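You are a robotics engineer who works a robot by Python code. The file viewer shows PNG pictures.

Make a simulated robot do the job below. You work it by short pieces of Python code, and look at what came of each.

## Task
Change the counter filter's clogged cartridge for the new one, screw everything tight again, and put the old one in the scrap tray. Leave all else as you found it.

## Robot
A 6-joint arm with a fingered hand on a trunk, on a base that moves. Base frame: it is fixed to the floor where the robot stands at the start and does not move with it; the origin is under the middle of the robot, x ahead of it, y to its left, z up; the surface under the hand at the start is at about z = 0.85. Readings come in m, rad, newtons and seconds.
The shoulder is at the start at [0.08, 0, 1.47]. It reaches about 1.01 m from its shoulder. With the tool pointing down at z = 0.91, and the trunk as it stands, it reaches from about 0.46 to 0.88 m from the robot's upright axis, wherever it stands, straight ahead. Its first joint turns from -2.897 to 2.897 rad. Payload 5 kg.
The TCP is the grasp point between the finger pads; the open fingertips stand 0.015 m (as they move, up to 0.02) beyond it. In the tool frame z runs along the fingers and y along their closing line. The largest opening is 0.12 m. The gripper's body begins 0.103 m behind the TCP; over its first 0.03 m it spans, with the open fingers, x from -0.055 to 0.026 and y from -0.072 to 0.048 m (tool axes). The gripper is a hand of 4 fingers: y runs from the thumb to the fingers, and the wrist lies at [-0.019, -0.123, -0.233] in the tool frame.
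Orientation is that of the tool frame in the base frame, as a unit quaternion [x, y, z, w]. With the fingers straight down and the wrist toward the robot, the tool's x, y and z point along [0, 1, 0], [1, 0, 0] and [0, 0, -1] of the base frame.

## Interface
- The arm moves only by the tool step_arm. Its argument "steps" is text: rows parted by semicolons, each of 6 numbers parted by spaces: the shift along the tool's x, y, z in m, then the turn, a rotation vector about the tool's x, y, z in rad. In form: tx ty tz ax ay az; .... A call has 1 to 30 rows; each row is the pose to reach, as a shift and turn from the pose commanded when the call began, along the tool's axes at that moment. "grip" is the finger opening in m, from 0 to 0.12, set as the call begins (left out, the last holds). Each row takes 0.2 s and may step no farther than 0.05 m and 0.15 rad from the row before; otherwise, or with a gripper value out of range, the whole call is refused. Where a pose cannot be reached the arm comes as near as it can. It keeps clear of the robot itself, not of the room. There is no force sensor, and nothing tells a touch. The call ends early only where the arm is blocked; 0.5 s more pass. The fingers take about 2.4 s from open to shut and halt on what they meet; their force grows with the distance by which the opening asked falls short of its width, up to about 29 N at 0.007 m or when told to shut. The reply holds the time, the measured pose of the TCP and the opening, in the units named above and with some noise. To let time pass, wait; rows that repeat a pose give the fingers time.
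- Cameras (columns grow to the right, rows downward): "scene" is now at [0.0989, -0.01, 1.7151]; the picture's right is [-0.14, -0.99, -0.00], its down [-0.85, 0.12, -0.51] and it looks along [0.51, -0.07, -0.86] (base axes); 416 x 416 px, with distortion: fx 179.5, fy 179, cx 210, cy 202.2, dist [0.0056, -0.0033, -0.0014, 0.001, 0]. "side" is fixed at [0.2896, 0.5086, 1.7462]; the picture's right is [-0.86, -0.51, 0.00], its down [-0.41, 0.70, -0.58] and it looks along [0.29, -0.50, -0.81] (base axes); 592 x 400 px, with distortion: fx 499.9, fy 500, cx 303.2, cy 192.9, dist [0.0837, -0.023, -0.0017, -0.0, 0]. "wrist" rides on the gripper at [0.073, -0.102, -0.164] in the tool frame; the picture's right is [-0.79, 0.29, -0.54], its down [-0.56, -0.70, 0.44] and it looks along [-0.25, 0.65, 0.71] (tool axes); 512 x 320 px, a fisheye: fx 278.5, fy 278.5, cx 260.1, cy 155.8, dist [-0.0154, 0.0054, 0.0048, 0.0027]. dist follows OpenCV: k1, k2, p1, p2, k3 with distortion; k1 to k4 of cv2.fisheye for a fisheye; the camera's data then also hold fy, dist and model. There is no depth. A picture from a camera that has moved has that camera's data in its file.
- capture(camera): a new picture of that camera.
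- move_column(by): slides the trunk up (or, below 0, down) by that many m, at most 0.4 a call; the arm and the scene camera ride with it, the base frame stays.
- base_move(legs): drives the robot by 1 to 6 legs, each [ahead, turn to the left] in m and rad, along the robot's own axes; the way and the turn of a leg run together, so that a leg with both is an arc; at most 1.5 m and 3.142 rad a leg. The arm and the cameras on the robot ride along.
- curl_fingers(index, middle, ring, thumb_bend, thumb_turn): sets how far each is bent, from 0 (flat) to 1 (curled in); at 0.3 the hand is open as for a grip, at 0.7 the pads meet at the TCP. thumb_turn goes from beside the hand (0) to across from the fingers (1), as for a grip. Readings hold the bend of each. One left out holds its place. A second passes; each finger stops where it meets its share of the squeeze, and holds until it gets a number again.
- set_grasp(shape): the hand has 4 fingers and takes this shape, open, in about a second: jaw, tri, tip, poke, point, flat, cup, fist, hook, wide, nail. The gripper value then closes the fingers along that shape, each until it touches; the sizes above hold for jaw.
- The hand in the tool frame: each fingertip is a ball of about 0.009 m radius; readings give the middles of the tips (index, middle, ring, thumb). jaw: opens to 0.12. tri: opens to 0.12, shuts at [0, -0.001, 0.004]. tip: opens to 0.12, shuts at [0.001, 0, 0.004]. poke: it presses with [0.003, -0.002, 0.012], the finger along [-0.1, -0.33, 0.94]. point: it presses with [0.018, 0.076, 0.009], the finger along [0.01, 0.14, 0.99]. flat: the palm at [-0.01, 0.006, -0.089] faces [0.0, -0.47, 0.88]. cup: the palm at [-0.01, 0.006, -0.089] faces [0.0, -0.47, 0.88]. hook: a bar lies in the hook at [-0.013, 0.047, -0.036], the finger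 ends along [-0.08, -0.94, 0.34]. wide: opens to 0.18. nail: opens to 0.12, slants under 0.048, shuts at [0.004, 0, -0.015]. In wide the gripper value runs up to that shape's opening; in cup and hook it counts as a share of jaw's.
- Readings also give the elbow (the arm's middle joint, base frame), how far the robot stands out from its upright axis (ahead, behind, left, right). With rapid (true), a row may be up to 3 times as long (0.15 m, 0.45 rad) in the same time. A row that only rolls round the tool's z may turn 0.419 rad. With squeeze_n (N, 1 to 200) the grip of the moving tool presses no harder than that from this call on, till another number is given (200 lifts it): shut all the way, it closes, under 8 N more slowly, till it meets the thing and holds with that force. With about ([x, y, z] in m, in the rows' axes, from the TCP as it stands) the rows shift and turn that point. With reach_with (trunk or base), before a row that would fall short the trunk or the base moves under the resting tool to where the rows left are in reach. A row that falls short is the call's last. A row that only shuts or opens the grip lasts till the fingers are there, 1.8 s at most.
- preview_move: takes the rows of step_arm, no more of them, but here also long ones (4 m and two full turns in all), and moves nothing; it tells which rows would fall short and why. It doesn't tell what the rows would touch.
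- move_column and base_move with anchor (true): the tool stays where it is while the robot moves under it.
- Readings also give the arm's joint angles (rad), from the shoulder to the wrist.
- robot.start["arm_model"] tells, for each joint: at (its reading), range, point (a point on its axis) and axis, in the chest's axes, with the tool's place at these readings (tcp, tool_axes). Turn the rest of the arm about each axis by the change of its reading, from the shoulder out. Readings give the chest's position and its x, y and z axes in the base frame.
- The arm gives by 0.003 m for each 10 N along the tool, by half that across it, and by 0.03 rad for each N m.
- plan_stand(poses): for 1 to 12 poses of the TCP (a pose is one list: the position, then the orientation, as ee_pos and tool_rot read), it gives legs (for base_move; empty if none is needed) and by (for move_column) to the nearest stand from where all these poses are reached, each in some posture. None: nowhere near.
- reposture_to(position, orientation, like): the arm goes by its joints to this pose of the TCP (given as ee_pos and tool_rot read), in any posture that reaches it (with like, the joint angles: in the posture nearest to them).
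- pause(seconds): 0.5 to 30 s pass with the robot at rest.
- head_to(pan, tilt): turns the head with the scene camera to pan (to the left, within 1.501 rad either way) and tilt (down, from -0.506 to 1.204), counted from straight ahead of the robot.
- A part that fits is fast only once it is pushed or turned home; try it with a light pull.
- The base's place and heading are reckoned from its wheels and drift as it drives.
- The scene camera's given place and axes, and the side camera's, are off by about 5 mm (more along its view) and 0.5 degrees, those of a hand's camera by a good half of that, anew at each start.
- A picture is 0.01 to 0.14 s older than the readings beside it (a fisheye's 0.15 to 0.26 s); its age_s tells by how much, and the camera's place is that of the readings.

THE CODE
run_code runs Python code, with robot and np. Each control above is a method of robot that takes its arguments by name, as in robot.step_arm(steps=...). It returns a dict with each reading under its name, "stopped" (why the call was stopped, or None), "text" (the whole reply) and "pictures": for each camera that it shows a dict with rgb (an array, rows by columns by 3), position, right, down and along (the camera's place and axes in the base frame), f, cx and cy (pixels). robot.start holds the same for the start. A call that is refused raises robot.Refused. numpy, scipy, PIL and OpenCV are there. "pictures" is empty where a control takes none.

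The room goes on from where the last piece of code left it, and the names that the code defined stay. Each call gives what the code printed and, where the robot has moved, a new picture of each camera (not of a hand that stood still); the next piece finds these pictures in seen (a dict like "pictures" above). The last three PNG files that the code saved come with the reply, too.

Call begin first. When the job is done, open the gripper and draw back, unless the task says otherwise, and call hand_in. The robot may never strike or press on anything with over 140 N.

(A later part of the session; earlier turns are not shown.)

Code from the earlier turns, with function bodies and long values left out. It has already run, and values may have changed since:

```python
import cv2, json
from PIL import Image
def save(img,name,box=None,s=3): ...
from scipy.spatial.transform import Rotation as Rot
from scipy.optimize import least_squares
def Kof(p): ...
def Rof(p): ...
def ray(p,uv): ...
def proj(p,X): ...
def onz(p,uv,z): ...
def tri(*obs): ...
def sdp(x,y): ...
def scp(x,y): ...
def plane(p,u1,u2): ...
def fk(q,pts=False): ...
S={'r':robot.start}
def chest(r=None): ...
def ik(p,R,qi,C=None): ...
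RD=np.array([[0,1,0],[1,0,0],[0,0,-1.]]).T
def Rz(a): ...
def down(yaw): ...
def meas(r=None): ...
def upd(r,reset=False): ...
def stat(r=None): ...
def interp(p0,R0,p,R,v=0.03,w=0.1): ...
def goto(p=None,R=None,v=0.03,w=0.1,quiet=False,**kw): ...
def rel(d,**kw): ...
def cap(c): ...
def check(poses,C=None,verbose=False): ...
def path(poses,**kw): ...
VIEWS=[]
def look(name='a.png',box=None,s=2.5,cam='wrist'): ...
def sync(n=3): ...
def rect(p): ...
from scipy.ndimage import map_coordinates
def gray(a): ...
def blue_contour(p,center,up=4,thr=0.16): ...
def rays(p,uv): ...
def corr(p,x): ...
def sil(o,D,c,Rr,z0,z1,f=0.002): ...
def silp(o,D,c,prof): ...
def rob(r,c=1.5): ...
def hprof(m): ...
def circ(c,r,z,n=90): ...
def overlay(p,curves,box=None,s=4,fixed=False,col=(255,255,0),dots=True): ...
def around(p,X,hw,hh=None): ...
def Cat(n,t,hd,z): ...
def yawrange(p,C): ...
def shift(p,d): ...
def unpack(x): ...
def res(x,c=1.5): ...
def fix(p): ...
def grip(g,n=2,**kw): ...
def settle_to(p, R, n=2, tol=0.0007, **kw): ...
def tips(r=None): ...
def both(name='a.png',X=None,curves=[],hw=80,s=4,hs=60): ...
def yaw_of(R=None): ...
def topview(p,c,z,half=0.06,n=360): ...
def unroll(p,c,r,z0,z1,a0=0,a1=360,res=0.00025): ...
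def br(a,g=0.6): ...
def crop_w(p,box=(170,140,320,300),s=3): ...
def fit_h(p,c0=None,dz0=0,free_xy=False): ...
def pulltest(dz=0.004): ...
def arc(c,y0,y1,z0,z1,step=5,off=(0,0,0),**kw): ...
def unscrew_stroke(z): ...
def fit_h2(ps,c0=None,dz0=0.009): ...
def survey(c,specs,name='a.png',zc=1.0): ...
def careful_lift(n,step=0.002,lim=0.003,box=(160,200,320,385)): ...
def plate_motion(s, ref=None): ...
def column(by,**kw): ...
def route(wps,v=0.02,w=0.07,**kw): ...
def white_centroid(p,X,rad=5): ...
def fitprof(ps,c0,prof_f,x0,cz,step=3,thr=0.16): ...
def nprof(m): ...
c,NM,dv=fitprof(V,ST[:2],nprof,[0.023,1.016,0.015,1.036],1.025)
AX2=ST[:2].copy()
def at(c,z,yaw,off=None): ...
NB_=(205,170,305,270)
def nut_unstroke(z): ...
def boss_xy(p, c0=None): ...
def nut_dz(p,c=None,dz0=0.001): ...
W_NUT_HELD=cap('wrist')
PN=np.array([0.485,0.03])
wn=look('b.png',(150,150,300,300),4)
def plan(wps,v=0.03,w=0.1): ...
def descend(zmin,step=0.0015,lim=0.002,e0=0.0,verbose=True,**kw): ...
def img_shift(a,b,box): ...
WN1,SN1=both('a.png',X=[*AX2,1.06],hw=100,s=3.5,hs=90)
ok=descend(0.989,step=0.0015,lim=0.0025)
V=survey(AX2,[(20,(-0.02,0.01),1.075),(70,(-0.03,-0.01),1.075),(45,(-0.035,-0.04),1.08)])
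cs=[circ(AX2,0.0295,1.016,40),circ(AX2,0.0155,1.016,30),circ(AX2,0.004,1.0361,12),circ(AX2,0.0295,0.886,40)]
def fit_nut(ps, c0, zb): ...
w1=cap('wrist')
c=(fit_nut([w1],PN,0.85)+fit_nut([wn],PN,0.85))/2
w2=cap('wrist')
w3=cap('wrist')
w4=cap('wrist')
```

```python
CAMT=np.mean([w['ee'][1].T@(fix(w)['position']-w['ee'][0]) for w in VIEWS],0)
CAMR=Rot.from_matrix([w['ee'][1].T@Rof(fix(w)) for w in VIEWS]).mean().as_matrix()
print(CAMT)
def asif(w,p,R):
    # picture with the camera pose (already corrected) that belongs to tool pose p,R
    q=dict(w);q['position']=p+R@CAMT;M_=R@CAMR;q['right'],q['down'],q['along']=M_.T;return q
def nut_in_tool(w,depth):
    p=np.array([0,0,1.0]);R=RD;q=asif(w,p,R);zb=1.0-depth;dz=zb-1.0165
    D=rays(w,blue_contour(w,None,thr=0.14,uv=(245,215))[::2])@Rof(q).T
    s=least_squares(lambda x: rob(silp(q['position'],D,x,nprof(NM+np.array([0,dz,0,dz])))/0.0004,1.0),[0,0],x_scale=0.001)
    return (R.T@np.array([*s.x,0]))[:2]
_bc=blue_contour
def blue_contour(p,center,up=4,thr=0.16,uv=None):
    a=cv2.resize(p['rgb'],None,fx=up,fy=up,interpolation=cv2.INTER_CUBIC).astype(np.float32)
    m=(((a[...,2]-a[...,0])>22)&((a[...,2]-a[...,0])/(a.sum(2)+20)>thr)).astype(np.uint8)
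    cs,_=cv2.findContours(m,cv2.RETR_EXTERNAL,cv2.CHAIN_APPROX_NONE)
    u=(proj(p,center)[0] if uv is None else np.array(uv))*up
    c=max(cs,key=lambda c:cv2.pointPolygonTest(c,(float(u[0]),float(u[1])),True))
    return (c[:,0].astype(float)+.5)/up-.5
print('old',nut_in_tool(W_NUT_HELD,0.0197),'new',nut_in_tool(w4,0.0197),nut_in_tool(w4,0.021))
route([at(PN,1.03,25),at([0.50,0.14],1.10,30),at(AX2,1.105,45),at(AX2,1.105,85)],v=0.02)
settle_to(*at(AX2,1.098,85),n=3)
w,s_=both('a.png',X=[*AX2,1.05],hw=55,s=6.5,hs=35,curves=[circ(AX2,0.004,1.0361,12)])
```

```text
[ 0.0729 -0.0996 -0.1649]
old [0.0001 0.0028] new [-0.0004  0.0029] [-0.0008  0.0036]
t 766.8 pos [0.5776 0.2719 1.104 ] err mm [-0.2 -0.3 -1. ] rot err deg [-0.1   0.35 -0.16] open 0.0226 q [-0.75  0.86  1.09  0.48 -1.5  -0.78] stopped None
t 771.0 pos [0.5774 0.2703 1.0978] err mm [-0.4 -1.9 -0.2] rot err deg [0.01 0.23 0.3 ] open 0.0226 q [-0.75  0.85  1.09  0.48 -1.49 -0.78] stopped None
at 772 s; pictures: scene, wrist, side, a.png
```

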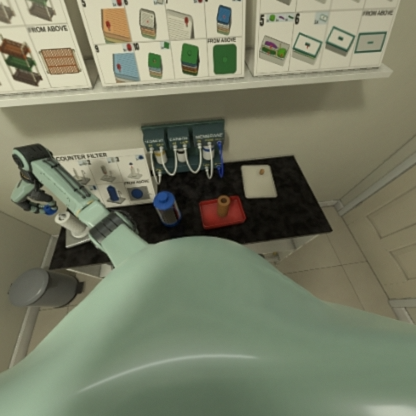

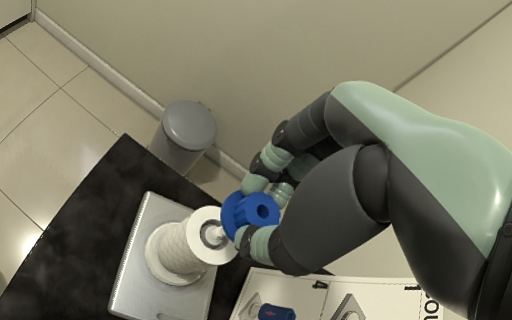

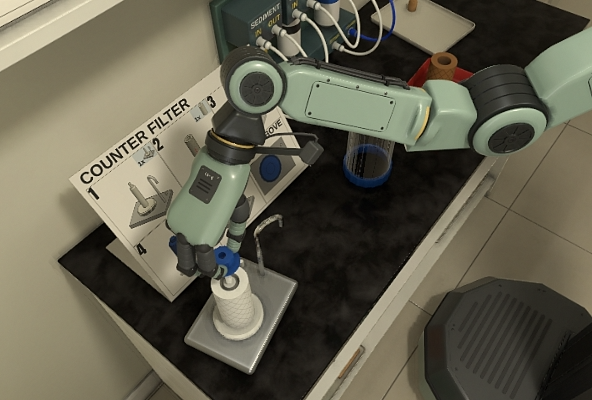

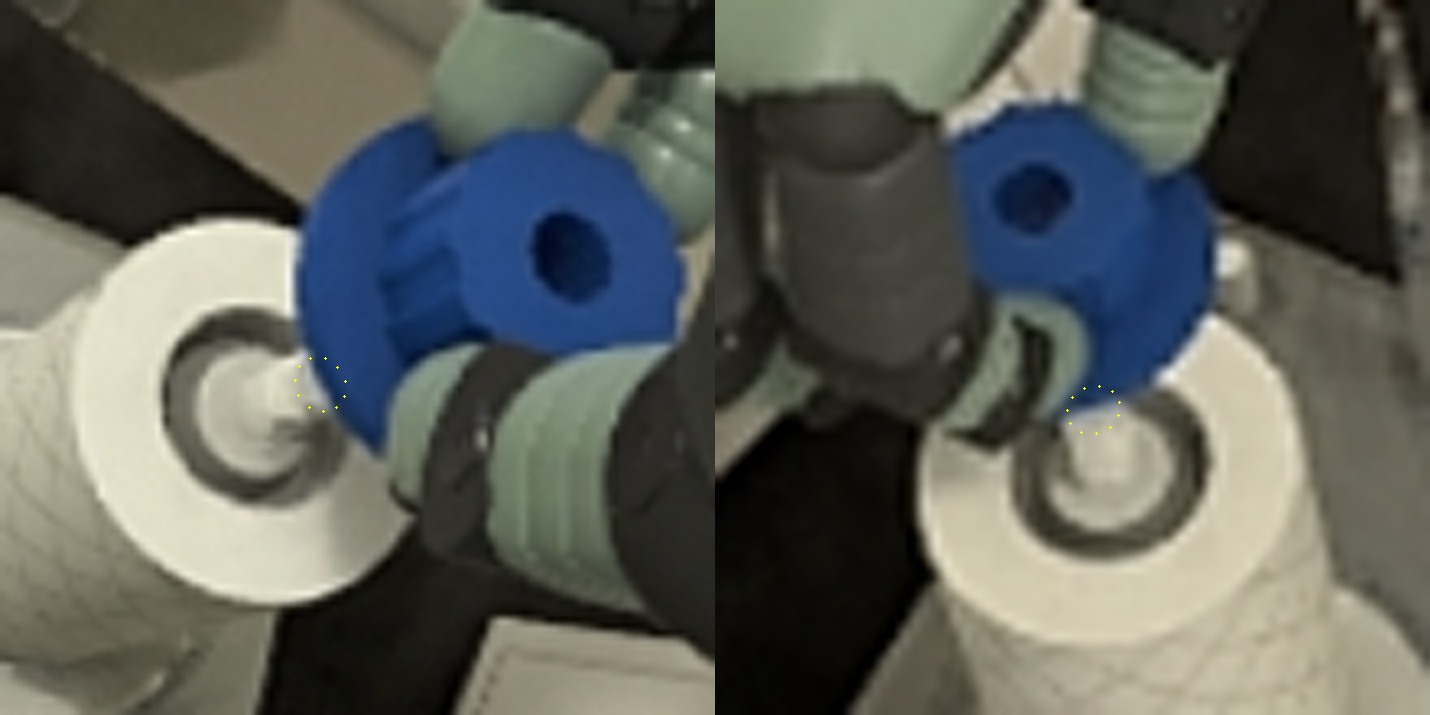

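```python
def edge_circle(q,c,r,z,sign,a_ok=None,rng=0.002,ch=None):
    # radial edge search on the plane z; returns centre, radius
    g=q['rgb'].astype(np.float32);g=g.mean(2) if ch is None else ch(g)
    for it in range(2):
        A=np.radians(np.arange(0,360,6));rr=np.linspace(r-rng,r+rng,41);pts=[];st=[]
        for a in A:
            X=np.c_[c[0]+rr*np.cos(a),c[1]+rr*np.sin(a),np.full(len(rr),z)];uv=proj(q,X)
            if a_ok is not None and not a_ok(np.degrees(a),uv): continue
            v=map_coordinates(g,[uv[:,1],uv[:,0]],order=3,mode='nearest');d=sign*np.gradient(v);k=d.argmax()
            if 0<k<40: pts.append(X[k,:2]);st.append(d[k])
        pts=np.array(pts);st=np.array(st);pts=pts[st>0.4*np.percentile(st,80)]
        s=least_squares(lambda x: np.r_[rob((np.linalg.norm(pts-x[:2],axis=1)-x[2])/0.0003,1.0),(x[2]-r)/0.0002],[*c,r],x_scale=0.001);c=s.x[:2]
    return s.x,len(pts)
def notblue(q):
    a=q['rgb'].astype(float);m=cv2.dilate(((a[...,2]-a[...,0])>5).astype(np.uint8),np.ones((3,3)))
    return lambda ang,uv: not m[np.round(uv[:,1]).astype(int),np.round(uv[:,0]).astype(int)].any()
for name,q in [('wrist',fix(w)),('side',fix(s_))]+[('V',fix(v)) for v in V]:
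    print(name,'post',edge_circle(q,AX2,0.0095,1.016,-1,notblue(q),0.0018),'bore',edge_circle(q,AX2,0.0155,1.016,1,notblue(q),0.002))
ztop=meas()[0][2]-0.0205+0.0204
for name,q in [('wrist',fix(w)),('side',fix(s_))]:
    print(name,'hole',edge_circle(q,AX2,0.005,ztop,1,None,0.0028,ch=lambda g:g[...,2]))
print('nut fit wrist',fit_nut([w],AX2,ztop-0.0204))
print(fix(w)['position']-meas()[1]@CAMT,meas()[0],[cap('wrist')['position'] for _ in range(3)])
```

```text
wrist post (array([0.5768, 0.2729, 0.0098]), 46) bore (array([0.5769, 0.2739, 0.0158]), 38)
side post (array([0.5778, 0.2737, 0.0098]), 42) bore (array([0.5778, 0.2732, 0.0156]), 40)
V post (array([0.5769, 0.2729, 0.0098]), 50) bore (array([0.5773, 0.2728, 0.0159]), 51)
V post (array([0.5782, 0.2723, 0.0098]), 43) bore (array([0.5784, 0.2731, 0.0158]), 53)
V post (array([0.5774, 0.2736, 0.0098]), 44) bore (array([0.5782, 0.2743, 0.0159]), 54)
wrist hole (array([0.58  , 0.275 , 0.0054]), 60)
side hole (array([0.5806, 0.2715, 0.0054]), 60)
nut fit wrist [0.5781 0.2737]
[0.5759 0.2703 1.0973] [0.5774 0.2703 1.0978] [array([0.4955, 0.1745, 1.2616]), array([0.4955, 0.1745, 1.2616]), array([0.4955, 0.1745, 1.2616])]
at 772 s; pictures: none, as the robot has not moved
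```

```python
def hole_px(p,X,zz):
    q=fix(p);x,_=edge_circle(q,np.array(X[:2]),0.0053,zz,1,None,0.003,ch=lambda g:g[...,2]);return q,proj(q,[x[0],x[1],zz])[0]
c=np.array([0.485,0.0303])
o=[hole_px(p,c,0.872) for p in (w1,wn,w2,SN1)]
print(tri(*o),[tri(a,o[3])[0] for a in o[:3]])
for p in (w1,wn,w2): print(fix(p)['position']-down(25)@CAMT)
o2=[hole_px(p,AX2,1.10) for p in (w,s_)];print(tri(*o2))
ims=[overlay(p,[circ(c,r,z-1.0165+0.85,30) for r,z in nprof(NM)]+[circ(c,0.005,0.8704,14)],around(p,[*c,0.86],hw),s) for p,hw,s in ((w1,40,6),(w2,40,6),(SN1,20,12))]
Image.fromarray(np.hstack(ims)).save('a.png')
```

```text
(array([0.4859, 0.0292, 0.8725]), [0.0004, 0.001, 0.001, 0.0003]) [array([0.4855, 0.0295, 0.8731]), array([0.4856, 0.0298, 0.8745]), array([0.486 , 0.0284, 0.8712])]
[0.4833 0.0279 0.9192]
[0.4829 0.0295 0.9193]
[0.4818 0.0299 0.8678]
(array([0.5786, 0.2729, 1.1013]), [0.0004, 0.0004])
at 772 s; pictures: a.png
```

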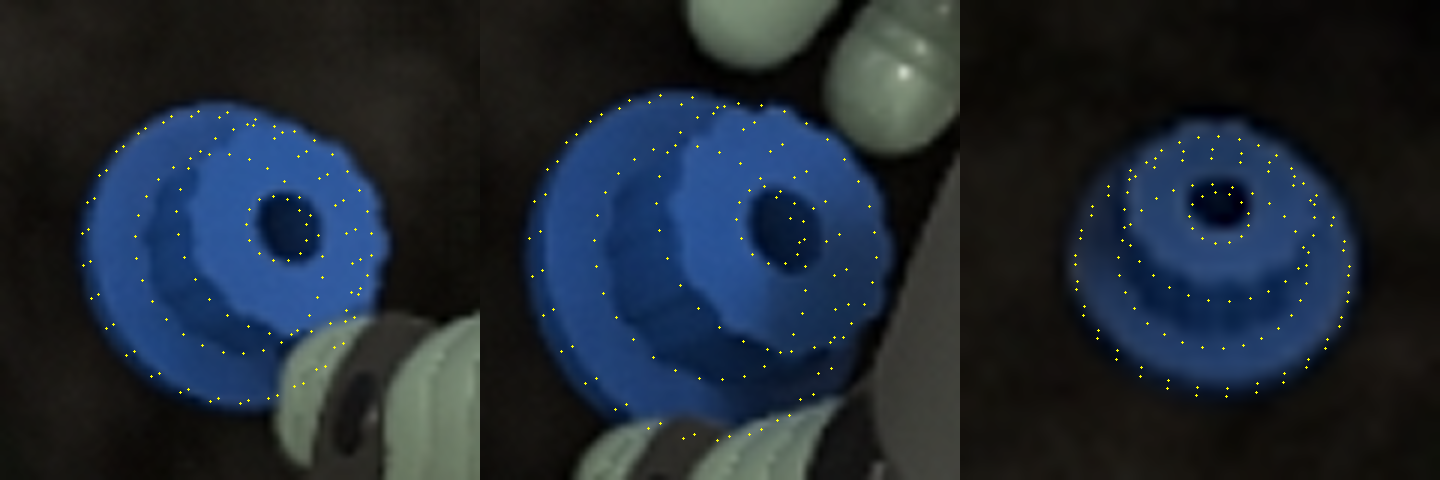

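```python
POST_SIDE=np.array([0.5778,0.2735])
pN=S['p']+[-0.0012,0.0005,0]
goto([pN[0],pN[1],1.0605],v=0.006)
w,s_=both('a.png',X=[*AX2,1.04],hw=55,s=6.5,hs=35)
for dzt in (0.002,0.003,0.004):
    zt=1.0605+dzt
    print(dzt,'side hole - post',(edge_circle(fix(s_),AX2,0.0053,zt,1,None,0.0028,ch=lambda g:g[...,2])[0][:2]-POST_SIDE)*1000)
q=fix(w);b_=edge_circle(q,AX2,0.0155,1.016,1,notblue(q),0.002);print(b_)
print(tri(hole_px(w,AX2,1.063),hole_px(s_,AX2,1.063)))
```

```text
t 773.4 pos [0.575  0.2727 1.0601] err mm [-1.6  0.  -0.4] rot err deg [0.01 0.23 0.3 ] open 0.0226 q [-0.75  0.82  1.03  0.48 -1.42 -0.82] stopped None
0.002 side hole - post [ 0.2935 -1.1925]
0.003 side hole - post [-0.1233 -0.835 ]
0.004 side hole - post [-0.5356 -0.4958]
(array([0.5765, 0.2743, 0.0155]), 12)
(array([0.5769, 0.2732, 1.0647]), [0.0003, 0.0003])
at 774 s; pictures: scene, wrist, side, a.png
```

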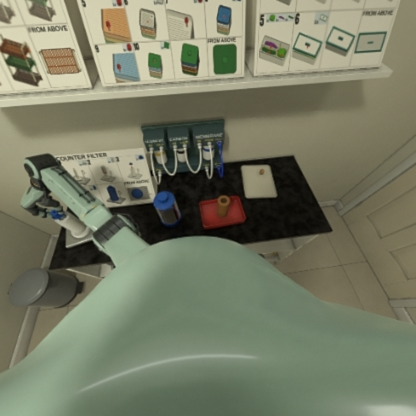

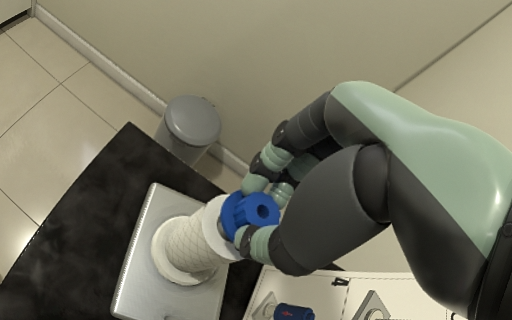

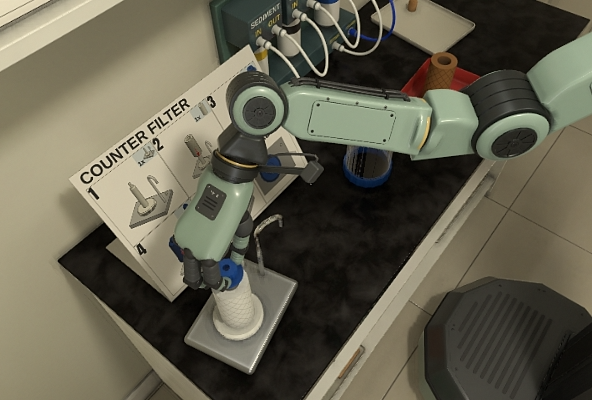

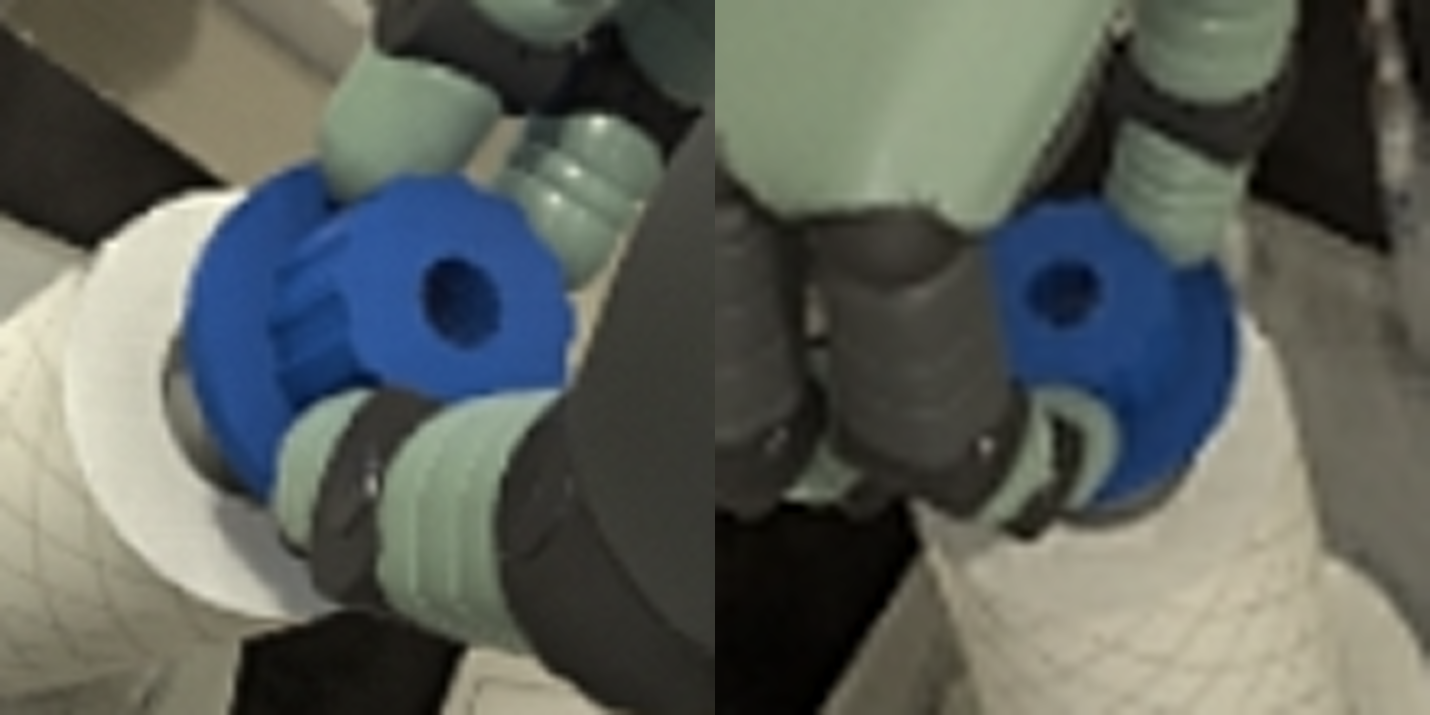

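```python
rel([0.0004,0.0005,0],v=0.002,quiet=True)
ok=descend(1.036,step=0.0012,lim=0.0014,e0=-0.0003);stat()
w,s_=both('a.png',X=[*AX2,1.04],hw=55,s=6.5,hs=35)
print(S['r']['fingertips'])
```

```text
contact [(1.0576, -1.4), (1.0577, -0.1), (1.0579, 1.3), (1.056, 0.6), (1.0547, 0.5), (1.0541, 1.1), (1.0513, -0.5), (1.0514, 0.8), (1.0497, 0.3), (1.0482, 0.0), (1.0474, 0.4), (1.0447, -1.1), (1.0449, 0.3), (1.0432, -0.2), (1.0432, 1.0), (1.0433, 2.3)]
t 784.3 pos [0.577  0.2724 1.0433] err mm [-0.  -0.8  2. ] rot err deg [0.01 0.23 0.3 ] open 0.0236 q [-0.75  0.82  0.99  0.48 -1.37 -0.84] stopped None
[[0.0118, 0.0186, 0.004], [-0.0111, 0.0207, 0.0045], [-0.0334, -0.0038, -0.0777], [0.0008, -0.0214, 0.0035]]
at 785 s; pictures: scene, wrist, side, a.png
```

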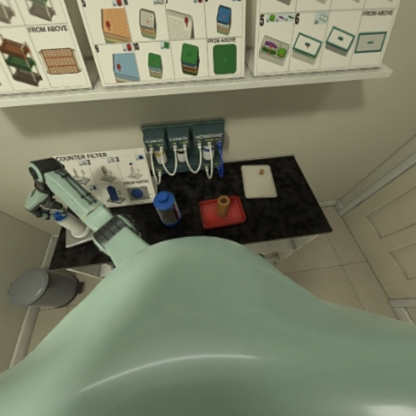

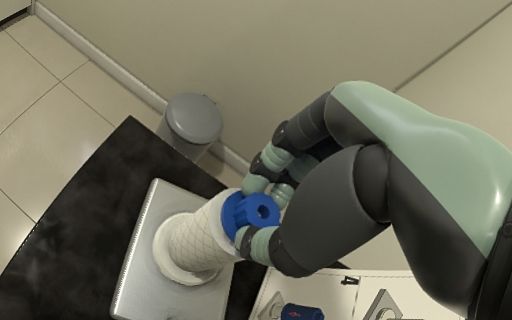

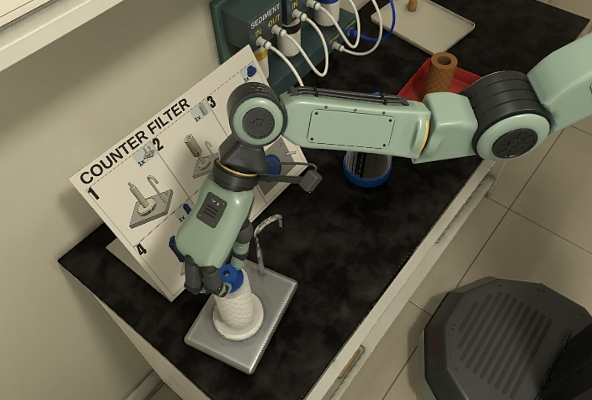

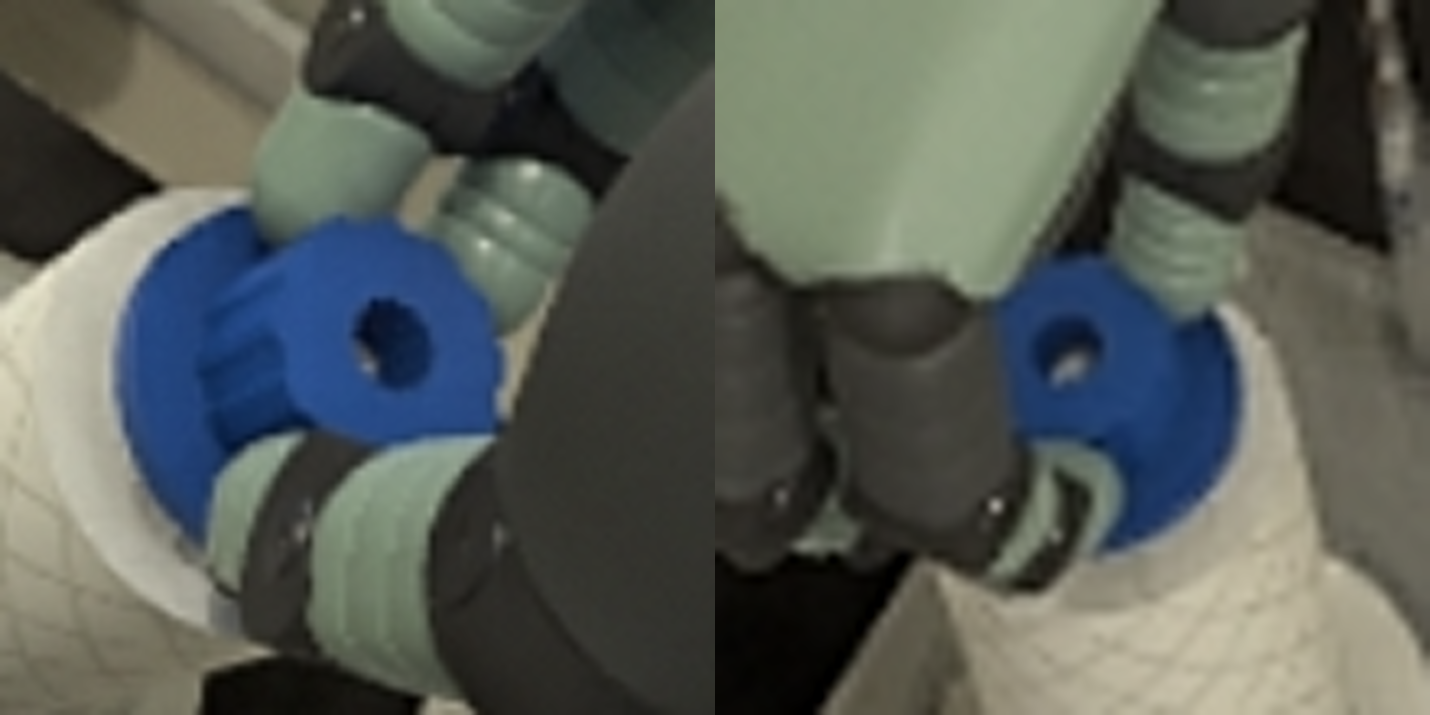

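```python
zc=S['p'][2]+0.0005
ims=[]
for y0,y1,za,zb in ((85,60,zc,zc),(60,20,zc,zc-0.0002),(20,-20,zc-0.0002,zc-0.0004)):
    arc(AX2,y0,y1,za,zb,off=(0,0.0007,0));stat();ft=np.array(S['r']['fingertips']);print('  ',ft[[0,1,3]].ravel())
    upd(robot.pause(seconds=0.5));ims.append(crop_w(cap('wrist'),NB_,3.5))
    if abs(ft[3,0])>0.004 or S['r']['opening']<0.019: print('STOP');break
z0=meas()[0][2];rel([0,0,0.004],v=0.002);upd(robot.pause(seconds=0.5));print('pull',(meas()[0][2]-z0)*1000,plate_motion(cap('side')))
ims.append(crop_w(cap('wrist'),NB_,3.5))
Image.fromarray(np.hstack(ims)).save('a.png')
```

```text
t 786.2 pos [0.5773 0.2727 1.0403] err mm [-0.3  0.1 -1.5] rot err deg [ 0.3  -0.2  -0.27] open 0.0237 q [-0.81  0.69  1.23  0.22 -1.3  -0.34] stopped None
   [ 0.0118  0.0186  0.004  -0.0111  0.0207  0.0045  0.0008 -0.0214  0.0035]
t 788.6 pos [0.5754 0.2738 1.0415] err mm [-1.9  0.9 -0.1] rot err deg [ 0.13  0.19 -0.05] open 0.0223 q [-0.95  0.67  1.26 -0.29 -1.35  0.46] stopped None
   [ 0.0118  0.0186  0.004  -0.0123  0.0209  0.0045  0.0008 -0.0214  0.0035]
t 791.1 pos [0.5757 0.2754 1.0413] err mm [-1.6  2.  -0.1] rot err deg [ 0.32 -0.06  0.05] open 0.0234 q [-1.05  0.85  0.92 -0.61 -1.55  1.22] stopped None
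   [ 0.0121  0.0196  0.0043 -0.0106  0.0209  0.0043 -0.0012 -0.0206  0.0028]
t 792.4 pos [0.5757 0.2753 1.0417] err mm [-1.6  1.9 -3.7] rot err deg [ 0.16 -0.03  0.21] open 0.0233 q [-1.05  0.85  0.92 -0.61 -1.56  1.22] stopped None
pull 0.400000000000178 [-0.1  0.2 -0.1]
at 793 s; pictures: scene, wrist, side, a.png
```

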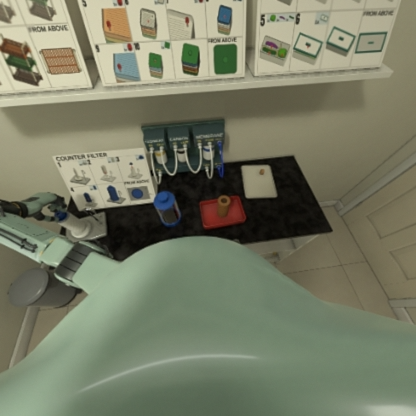

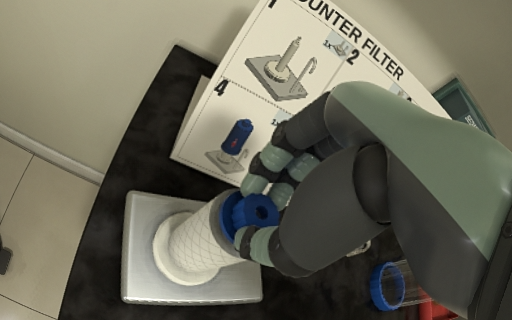

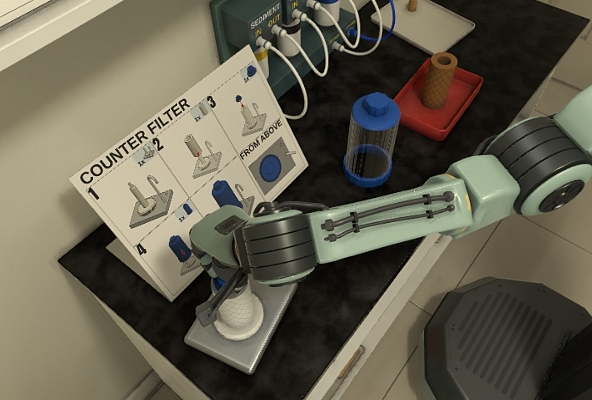

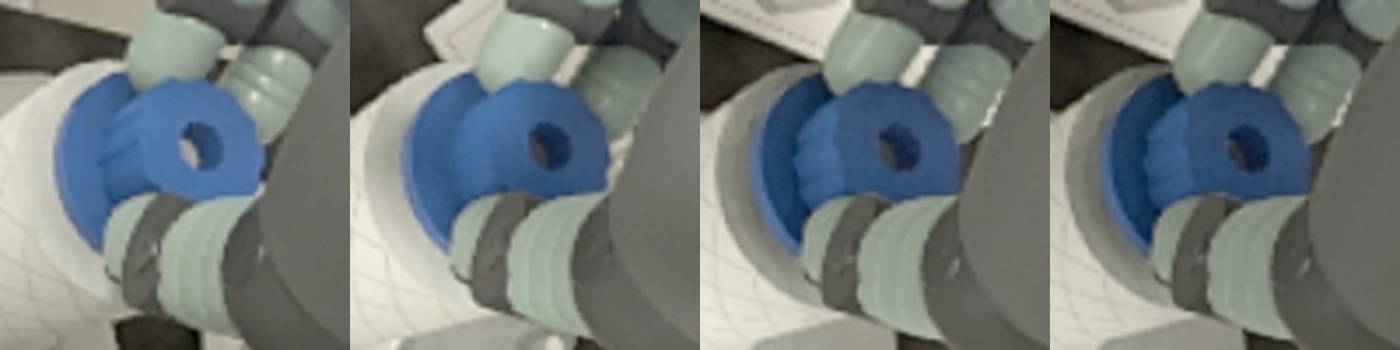

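```python
def nut_phase(w,nl=12):
    q=asif(w,np.array([0,0,1.0]),RD);zt=1.002
    x,_=edge_circle(q,np.array([0.001,0.0]),0.0052,zt,1,None,0.003,ch=lambda g:g[...,2]);c=x[:2]
    g=w['rgb'].astype(np.float32);A=np.radians(np.arange(-60,130,2.0))
    def samp(r):
        uv=proj(q,np.c_[c[0]+r*np.cos(A),c[1]+r*np.sin(A),np.full(len(A),zt)]);return np.stack([map_coordinates(g[...,k],[uv[:,1],uv[:,0]],order=3) for k in range(3)],1)
    top=samp(0.0125);out=samp(0.018);e=(samp(0.0150)+samp(0.0157))/2
    from scipy.ndimage import gaussian_filter1d as gf
    d=gf(out-top,5,axis=0);sig=((e-top)*d).sum(1)/((d*d).sum(1)+150);sig-=gf(sig,8)
    z=(sig*np.hanning(len(A))**0.5*np.exp(-1j*nl*A)).sum();return round(float(-np.degrees(np.angle(z))/nl%(360/nl)),1),round(float(abs(z)),1)
NS=105;ZN=1.0402
rel([0,0,-0.004],v=0.004,quiet=True)
def nut_stroke(z,ys=(90,35,-20),sq=16,off=(0,0.0012,0),show=True):
    grip(0.046,1);upd(robot.pause(seconds=0.5))
    arc(AX2,yaw_of(S['R']),ys[0],S['p'][2],z,step=7.5,off=off)
    upd(robot.pause(seconds=0.5));dzs=nut_dz(cap('side'),AX2,z-1.033)
    grip(0.016,1,squeeze_n=sq);upd(robot.pause(seconds=0.5));w=cap('wrist');ims=[crop_w(w,NB_,2.4)];log=[(S['r']['opening'],nut_phase(w))];ok=True
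    for y0,y1 in zip(ys[:-1],ys[1:]):
        arc(AX2,y0,y1,S['p'][2],S['p'][2]-0.00125*abs(y1-y0)/360,off=off);upd(robot.pause(seconds=0.5));w=cap('wrist');ft=np.array(S['r']['fingertips'])
        log.append((y1,S['r']['opening'],nut_phase(w),'lag',round(float(yaw_of()-y1),2),'thumb',float(ft[3,0])));ims.append(crop_w(w,NB_,2.4))
        if abs(ft[3,0])>0.0035 or S['r']['opening']<0.0195: ok=False;break
    pm=plate_motion(cap('side'));print('side dz',dzs,log,'plate',pm)
    return ok and pm is not None and abs(pm[2])<1,ims
rows=[]
for k in range(5):
    ok,ims=nut_stroke(ZN);NS+=110;ZN-=0.00038;rows.append(np.vstack(ims+[ims[0]*0]*(3-len(ims))))
    if not ok: print('STOP');break
print(NS);Image.fromarray(np.hstack(rows)).save('a.png')
```

```text
side dz 7.06 [(0.0246, (19.5, 3.3)), (35, 0.0237, (20.7, 3.1), 'lag', -0.18, 'thumb', 0.0), (-20, 0.0229, (26.4, 2.0), 'lag', 0.05, 'thumb', -0.0015)] plate [-0.1  0.   0. ]
side dz 6.97 [(0.0227, (5.0, 4.0)), (35, 0.0222, (8.2, 4.2), 'lag', 0.08, 'thumb', -0.0015), (-20, 0.0216, (6.9, 7.6), 'lag', 0.21, 'thumb', -0.0002)] plate [-0.1 -0.   0.1]
side dz 6.53 [(0.0241, (13.5, 4.7)), (35, 0.0253, (12.6, 3.1), 'lag', 0.23, 'thumb', 0.0005), (-20, 0.0253, (16.6, 4.4), 'lag', 0.05, 'thumb', 0.0005)] plate [-0.1 -0.1  0. ]
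side dz 5.93 [(0.0222, (28.1, 3.0)), (35, 0.0212, (2.5, 2.7), 'lag', 0.08, 'thumb', 0.0001), (-20, 0.0211, (0.9, 2.7), 'lag', -0.11, 'thumb', 0.0002)] plate [-0.  -0.1  0.1]
side dz 5.73 [(0.0259, (9.9, 4.6)), (35, 0.0248, (6.5, 1.8), 'lag', -0.03, 'thumb', 0.001), (-20, 0.0239, (10.2, 7.8), 'lag', -0.04, 'thumb', 0.0002)] plate [-0.1 -0.1  0. ]
655
at 864 s; pictures: scene, wrist, side, a.png
```

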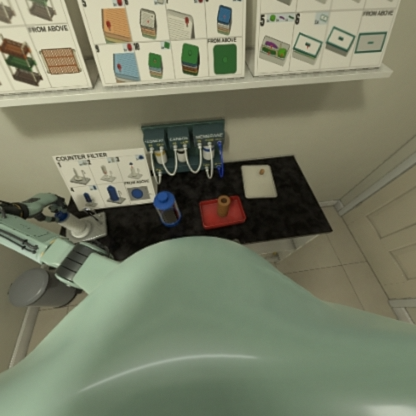

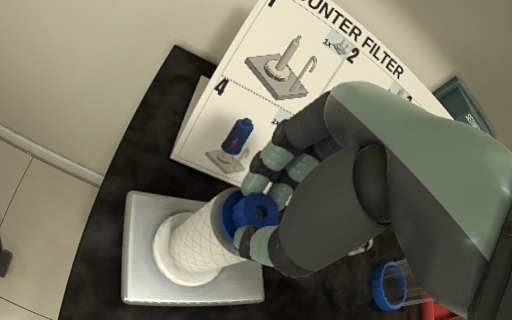

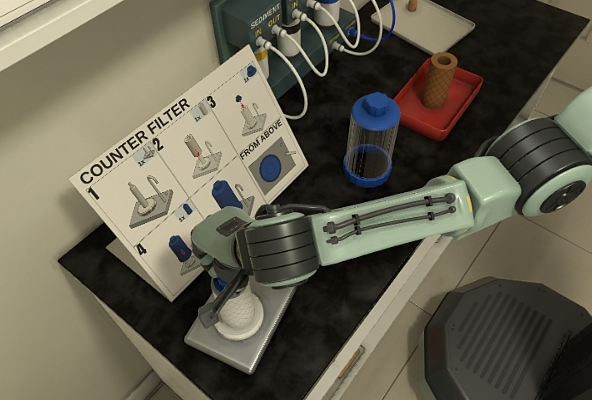

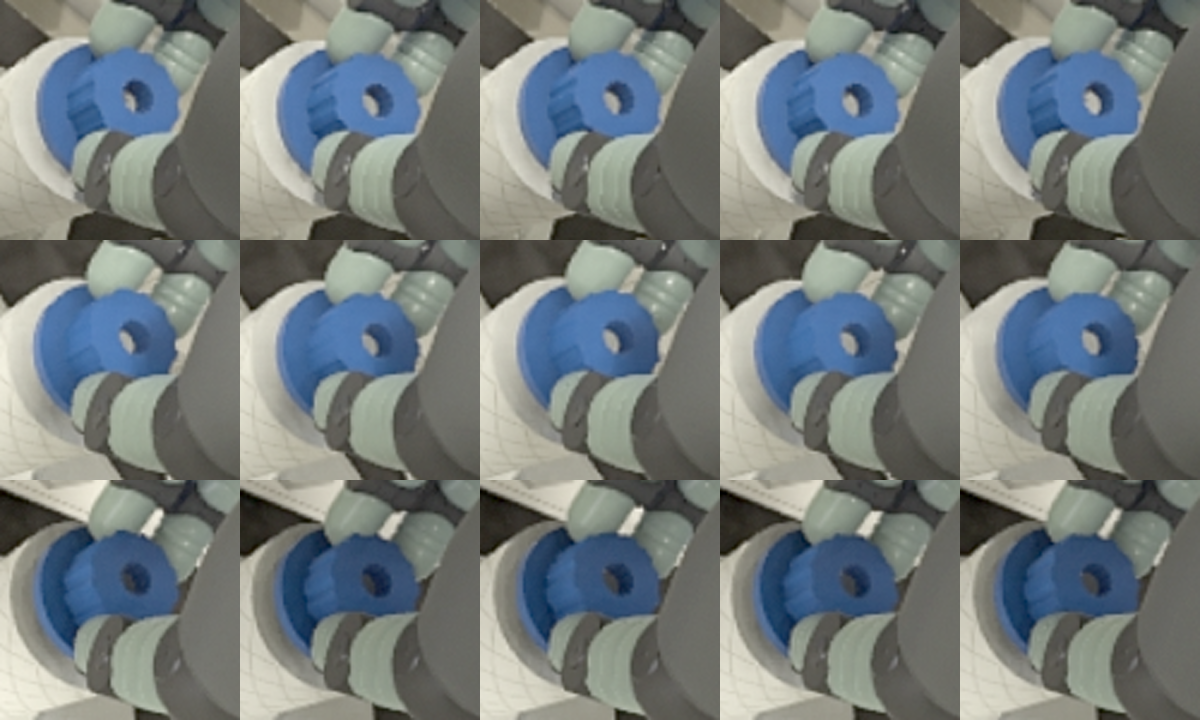

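```python
rows=[]
for k in range(6):
    ok,ims=nut_stroke(ZN);NS+=110;ZN-=0.00038;rows.append(np.vstack(ims+[ims[0]*0]*(3-len(ims))))
    if not ok: print('STOP');break
print(NS);Image.fromarray(np.hstack(rows)).save('a.png')
```

```text
side dz 5.23 [(0.0252, (12.8, 3.4)), (35, 0.0257, (12.5, 2.3), 'lag', 0.08, 'thumb', 0.0004), (-20, 0.0249, (18.8, 2.2), 'lag', -0.04, 'thumb', -0.0003)] plate [-0.1 -0.1  0. ]
side dz 4.53 [(0.0251, (4.7, 2.2)), (35, 0.025, (29.2, 2.4), 'lag', 0.13, 'thumb', 0.0005), (-20, 0.0251, (5.2, 6.7), 'lag', -0.11, 'thumb', -0.0001)] plate [-0.1 -0.1 -0. ]
side dz 4.21 [(0.0254, (10.3, 4.0)), (35, 0.0251, (7.1, 1.5), 'lag', -0.03, 'thumb', -0.0003), (-20, 0.0235, (10.6, 7.3), 'lag', -0.11, 'thumb', 0.0)] plate [-0.1 -0.1  0. ]
side dz 3.62 [(0.0245, (17.9, 3.5)), (35, 0.023, (16.5, 0.6), 'lag', 0.08, 'thumb', 0.0004), (-20, 0.0231, (17.7, 3.0), 'lag', 0.21, 'thumb', 0.0015)] plate [-0.1 -0.1  0. ]
side dz 3.2 [(0.0237, (0.4, 2.9)), (35, 0.0235, (7.5, 3.3), 'lag', -0.18, 'thumb', -0.0009), (-20, 0.0244, (6.0, 7.1), 'lag', -0.11, 'thumb', 0.0002)] plate [-0.1 -0.1 -0. ]
side dz 2.66 [(0.0238, (8.7, 3.8)), (35, 0.0232, (7.9, 2.5), 'lag', -0.13, 'thumb', 0.0012), (-20, 0.0244, (10.2, 7.5), 'lag', 0.05, 'thumb', -0.0006)] plate [-0.1 -0.2 -0. ]
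1315
at 950 s; pictures: scene, wrist, side, a.png
```

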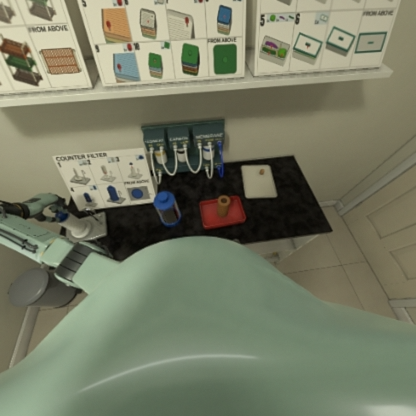

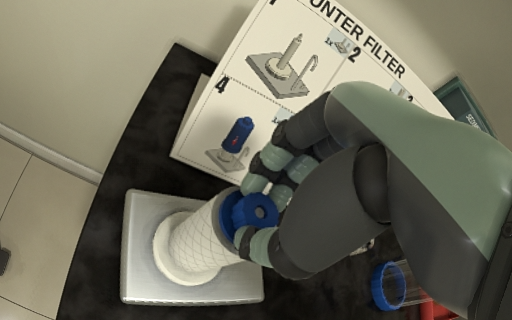

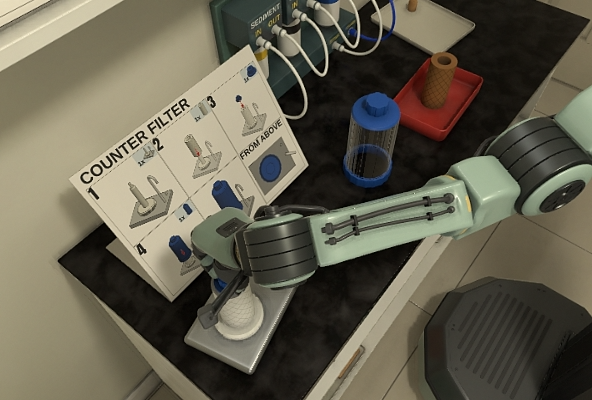

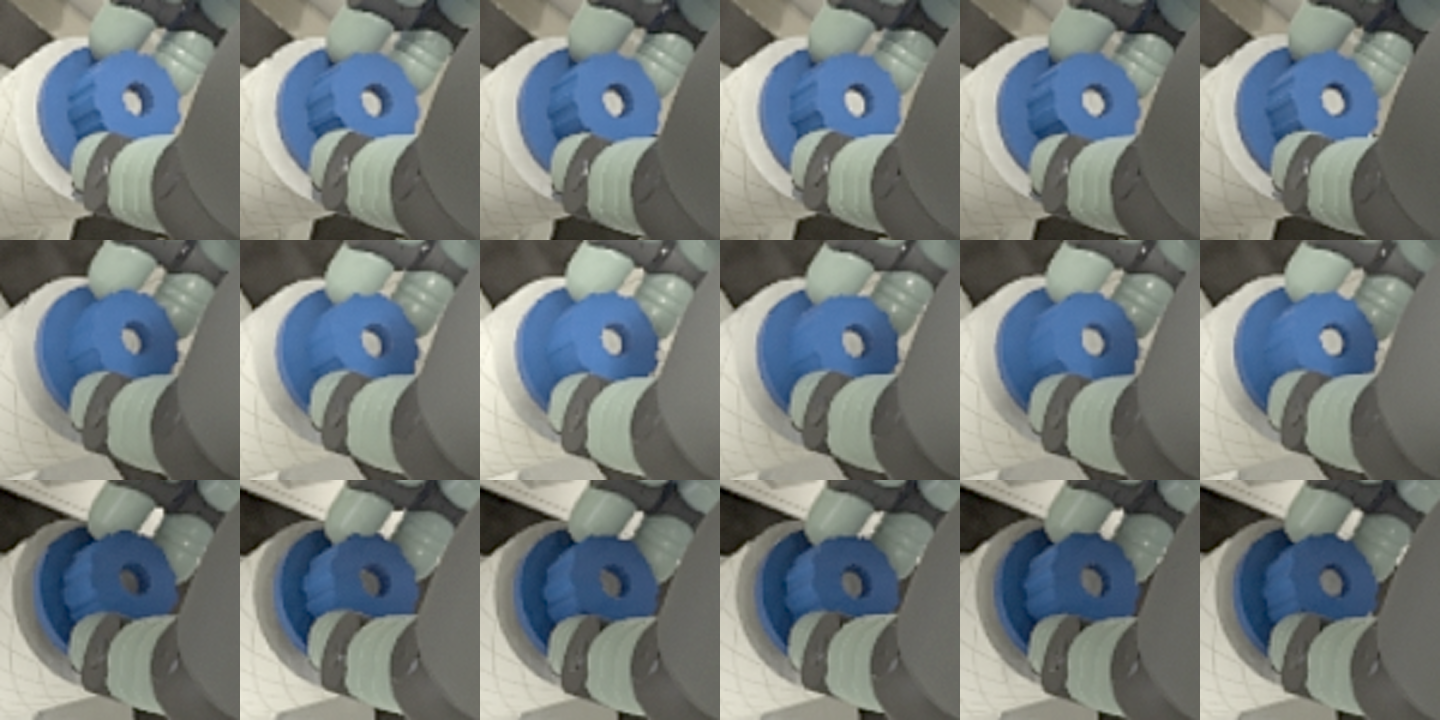

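```python
def nut_strip(w):
    q=asif(w,np.array([0,0,1.0]),RD);zt=1.002
    x,_=edge_circle(q,np.array([0.001,0.0]),0.0052,zt,1,None,0.003,ch=lambda g:g[...,2]);c=x[:2]
    A=np.radians(np.arange(200,-110,-0.25));rr=np.linspace(0.021,0.011,50)
    X=np.stack([c[0]+rr[:,None]*np.cos(A),c[1]+rr[:,None]*np.sin(A),np.full((50,len(A)),zt)],-1)
    uv=proj(q,X.reshape(-1,3)).reshape(50,len(A),2).astype(np.float32)
    return br(cv2.remap(w['rgb'],uv[...,0],uv[...,1],cv2.INTER_CUBIC))
def nut_fine(z,ys,sq=20,off=(0,0.0012,0),regrip=True):
    if regrip:
        grip(0.046,1);upd(robot.pause(seconds=0.5))
        arc(AX2,yaw_of(S['R']),ys[0],S['p'][2],z,step=7.5,off=off)
        upd(robot.pause(seconds=0.5));print('side dz',nut_dz(cap('side'),AX2,z-1.033),'wrist',nut_dz(cap('wrist'),dz0=0.0))
        grip(0.016,1,squeeze_n=sq)
    upd(robot.pause(seconds=0.5));w=cap('wrist');st=[nut_strip(w)];print(S['r']['opening'],nut_phase(w));ok=True;W_=[w]
    for y0,y1 in zip(ys[:-1],ys[1:]):
        arc(AX2,y0,y1,S['p'][2],S['p'][2],off=off,step=2.5);upd(robot.pause(seconds=0.5));w=cap('wrist');ft=np.array(S['r']['fingertips']);pm=plate_motion(cap('side'))
        lag=yaw_of()-y1;print(y1,S['r']['opening'],nut_phase(w),'lag',round(lag,2),'tips x',ft[[0,1,3],0],'plate',pm);st.append(nut_strip(w));W_.append(w)
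        if abs(ft[3,0])>0.0035 or S['r']['opening']<0.0195 or lag>0.8 or pm is None or abs(pm[2])>1: ok=False;print('STOP');break
    Image.fromarray(np.vstack([np.vstack([s,np.zeros((4,s.shape[1],3),np.uint8)]) for s in st])).save('a.png')
    return ok,W_
ok,W_=nut_fine(ZN,list(range(90,-21,-10)))
```

```text
side dz 2.4 wrist 0.38
0.0261 (16.7, 2.9)
80 0.0235 (17.6, 2.4) lag -0.1 tips x [ 0.0109 -0.0113  0.0002] plate [-0.1 -0.1  0.1]
70 0.0231 (19.0, 2.9) lag 0.3 tips x [ 0.0109 -0.0119  0.0002] plate [-0.1 -0.1  0.1]
60 0.0223 (19.3, 1.3) lag 0.34 tips x [ 0.0123 -0.0112  0.0002] plate [-0.1 -0.2  0.1]
50 0.0222 (18.1, 0.9) lag 0.12 tips x [ 0.0123 -0.0112  0.0002] plate [-0.1 -0.2  0.1]
40 0.0222 (17.9, 1.2) lag 0.2 tips x [ 0.0123 -0.0109  0.0012] plate [-0.1 -0.2  0. ]
30 0.0222 (16.2, 1.3) lag 0.16 tips x [ 0.0123 -0.0109  0.0012] plate [-0.1 -0.2  0. ]
20 0.0223 (17.6, 1.5) lag 0.2 tips x [ 0.0123 -0.0109  0.0012] plate [-0.1 -0.1 -0.1]
10 0.0229 (17.0, 1.6) lag 0.39 tips x [ 0.0123 -0.0109  0.0012] plate [-0.1 -0.2 -0. ]
0 0.023 (21.0, 1.6) lag 0.16 tips x [ 0.0119 -0.0109  0.0012] plate [-0.1 -0.2  0. ]
-10 0.023 (18.4, 1.2) lag 0.1 tips x [ 0.0119 -0.0109  0.0012] plate [-0.1 -0.1  0. ]
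-20 0.0224 (14.0, 3.1) lag 0.05 tips x [ 0.0119 -0.0109  0.0012] plate [-0.1 -0.2 -0. ]
at 976 s; pictures: scene, wrist, side, a.png
```

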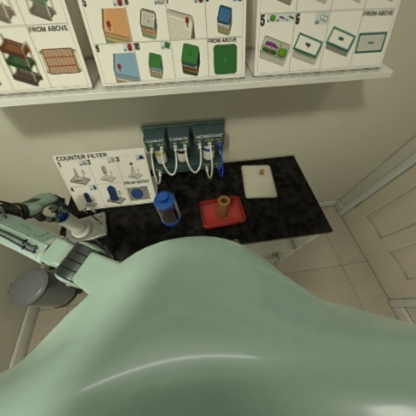

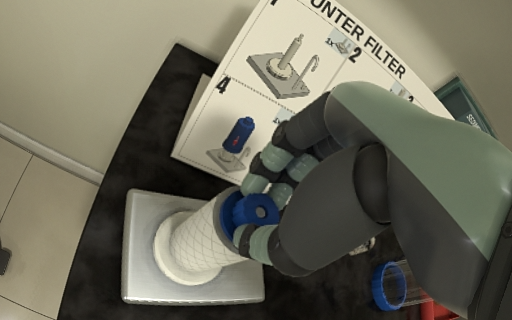

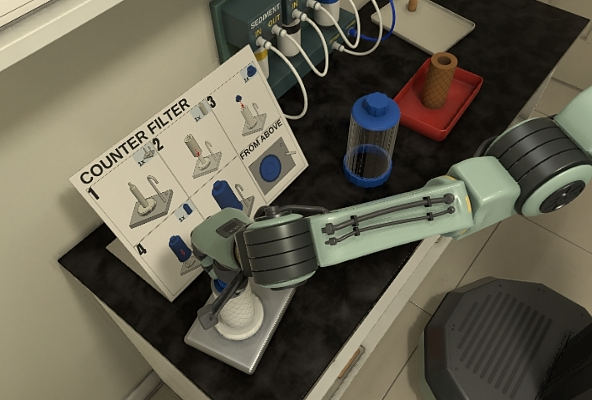

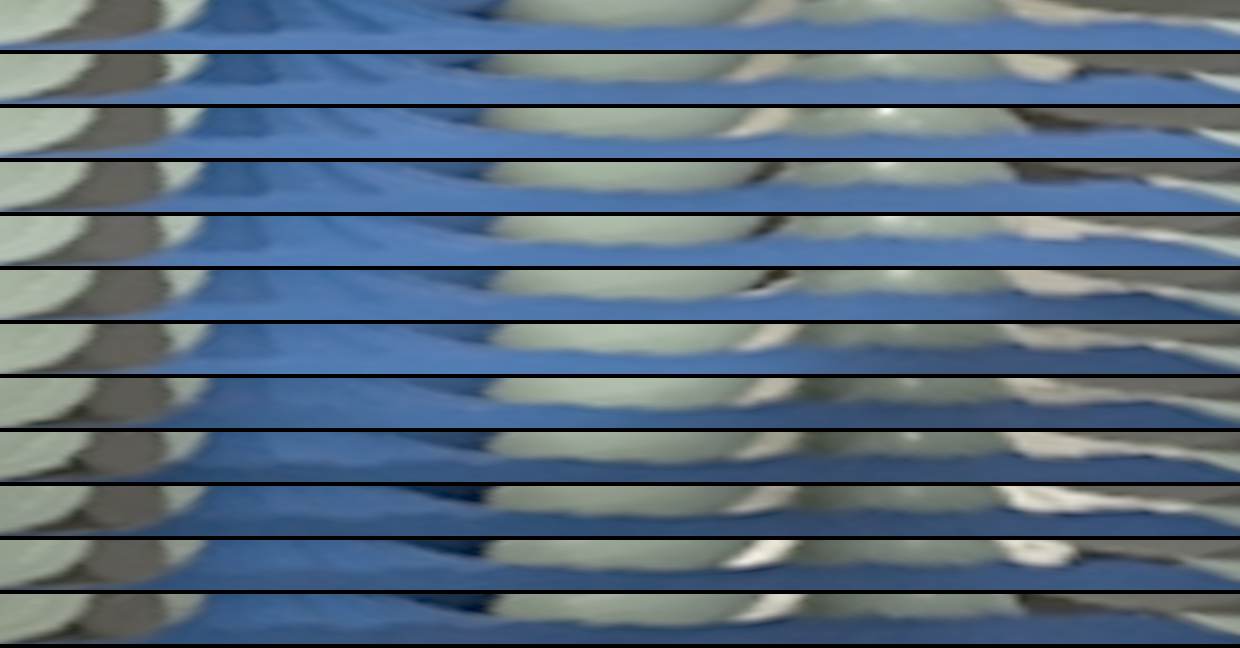

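```python
NS+=110;ZN-=0.0004
ok,W_=nut_fine(ZN,list(range(90,1,-7)))
```

```text
side dz 2.01 wrist 0.51
0.0251 (29.5, 3.3)
83 0.025 (0.6, 3.3) lag 0.35 tips x [ 0.011 -0.011  0.   ] plate [-0.1 -0.2  0.1]
76 0.0246 (0.1, 2.9) lag -0.01 tips x [ 0.011  -0.011   0.0016] plate [-0.1 -0.2  0.1]
69 0.0246 (29.7, 2.7) lag 0.27 tips x [ 0.011  -0.011   0.0004] plate [-0.1 -0.2  0.1]
62 0.0244 (0.6, 2.7) lag -0.02 tips x [ 0.0118 -0.0116  0.0004] plate [-0.1 -0.2  0.1]
55 0.0237 (0.7, 3.3) lag 0.2 tips x [ 0.0118 -0.0116  0.0004] plate [-0.1 -0.2  0.1]
48 0.0241 (0.1, 2.3) lag 0.16 tips x [ 0.0125 -0.0116  0.0004] plate [-0.  -0.2  0. ]
41 0.0238 (0.8, 2.0) lag 0.23 tips x [ 0.0123 -0.0116  0.0004] plate [-0.  -0.2  0. ]
34 0.0238 (3.2, 2.3) lag 0.46 tips x [ 0.0123 -0.0116  0.0004] plate [-0.  -0.2  0. ]
27 0.024 (5.9, 3.2) lag 0.33 tips x [ 0.012  -0.0116 -0.001 ] plate [-0.1 -0.1 -0. ]
20 0.0245 (7.3, 3.0) lag 0.46 tips x [ 0.012  -0.0127 -0.0006] plate [-0.1 -0.1 -0.1]
13 0.0241 (8.3, 5.7) lag 0.49 tips x [ 0.012  -0.0127 -0.0006] plate [-0.1 -0.2 -0.1]
6 0.0244 (11.6, 4.4) lag 0.65 tips x [ 0.012  -0.0127 -0.0006] plate [-0.  -0.2 -0. ]
at 1000 s; pictures: scene, wrist, side, a.png
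```

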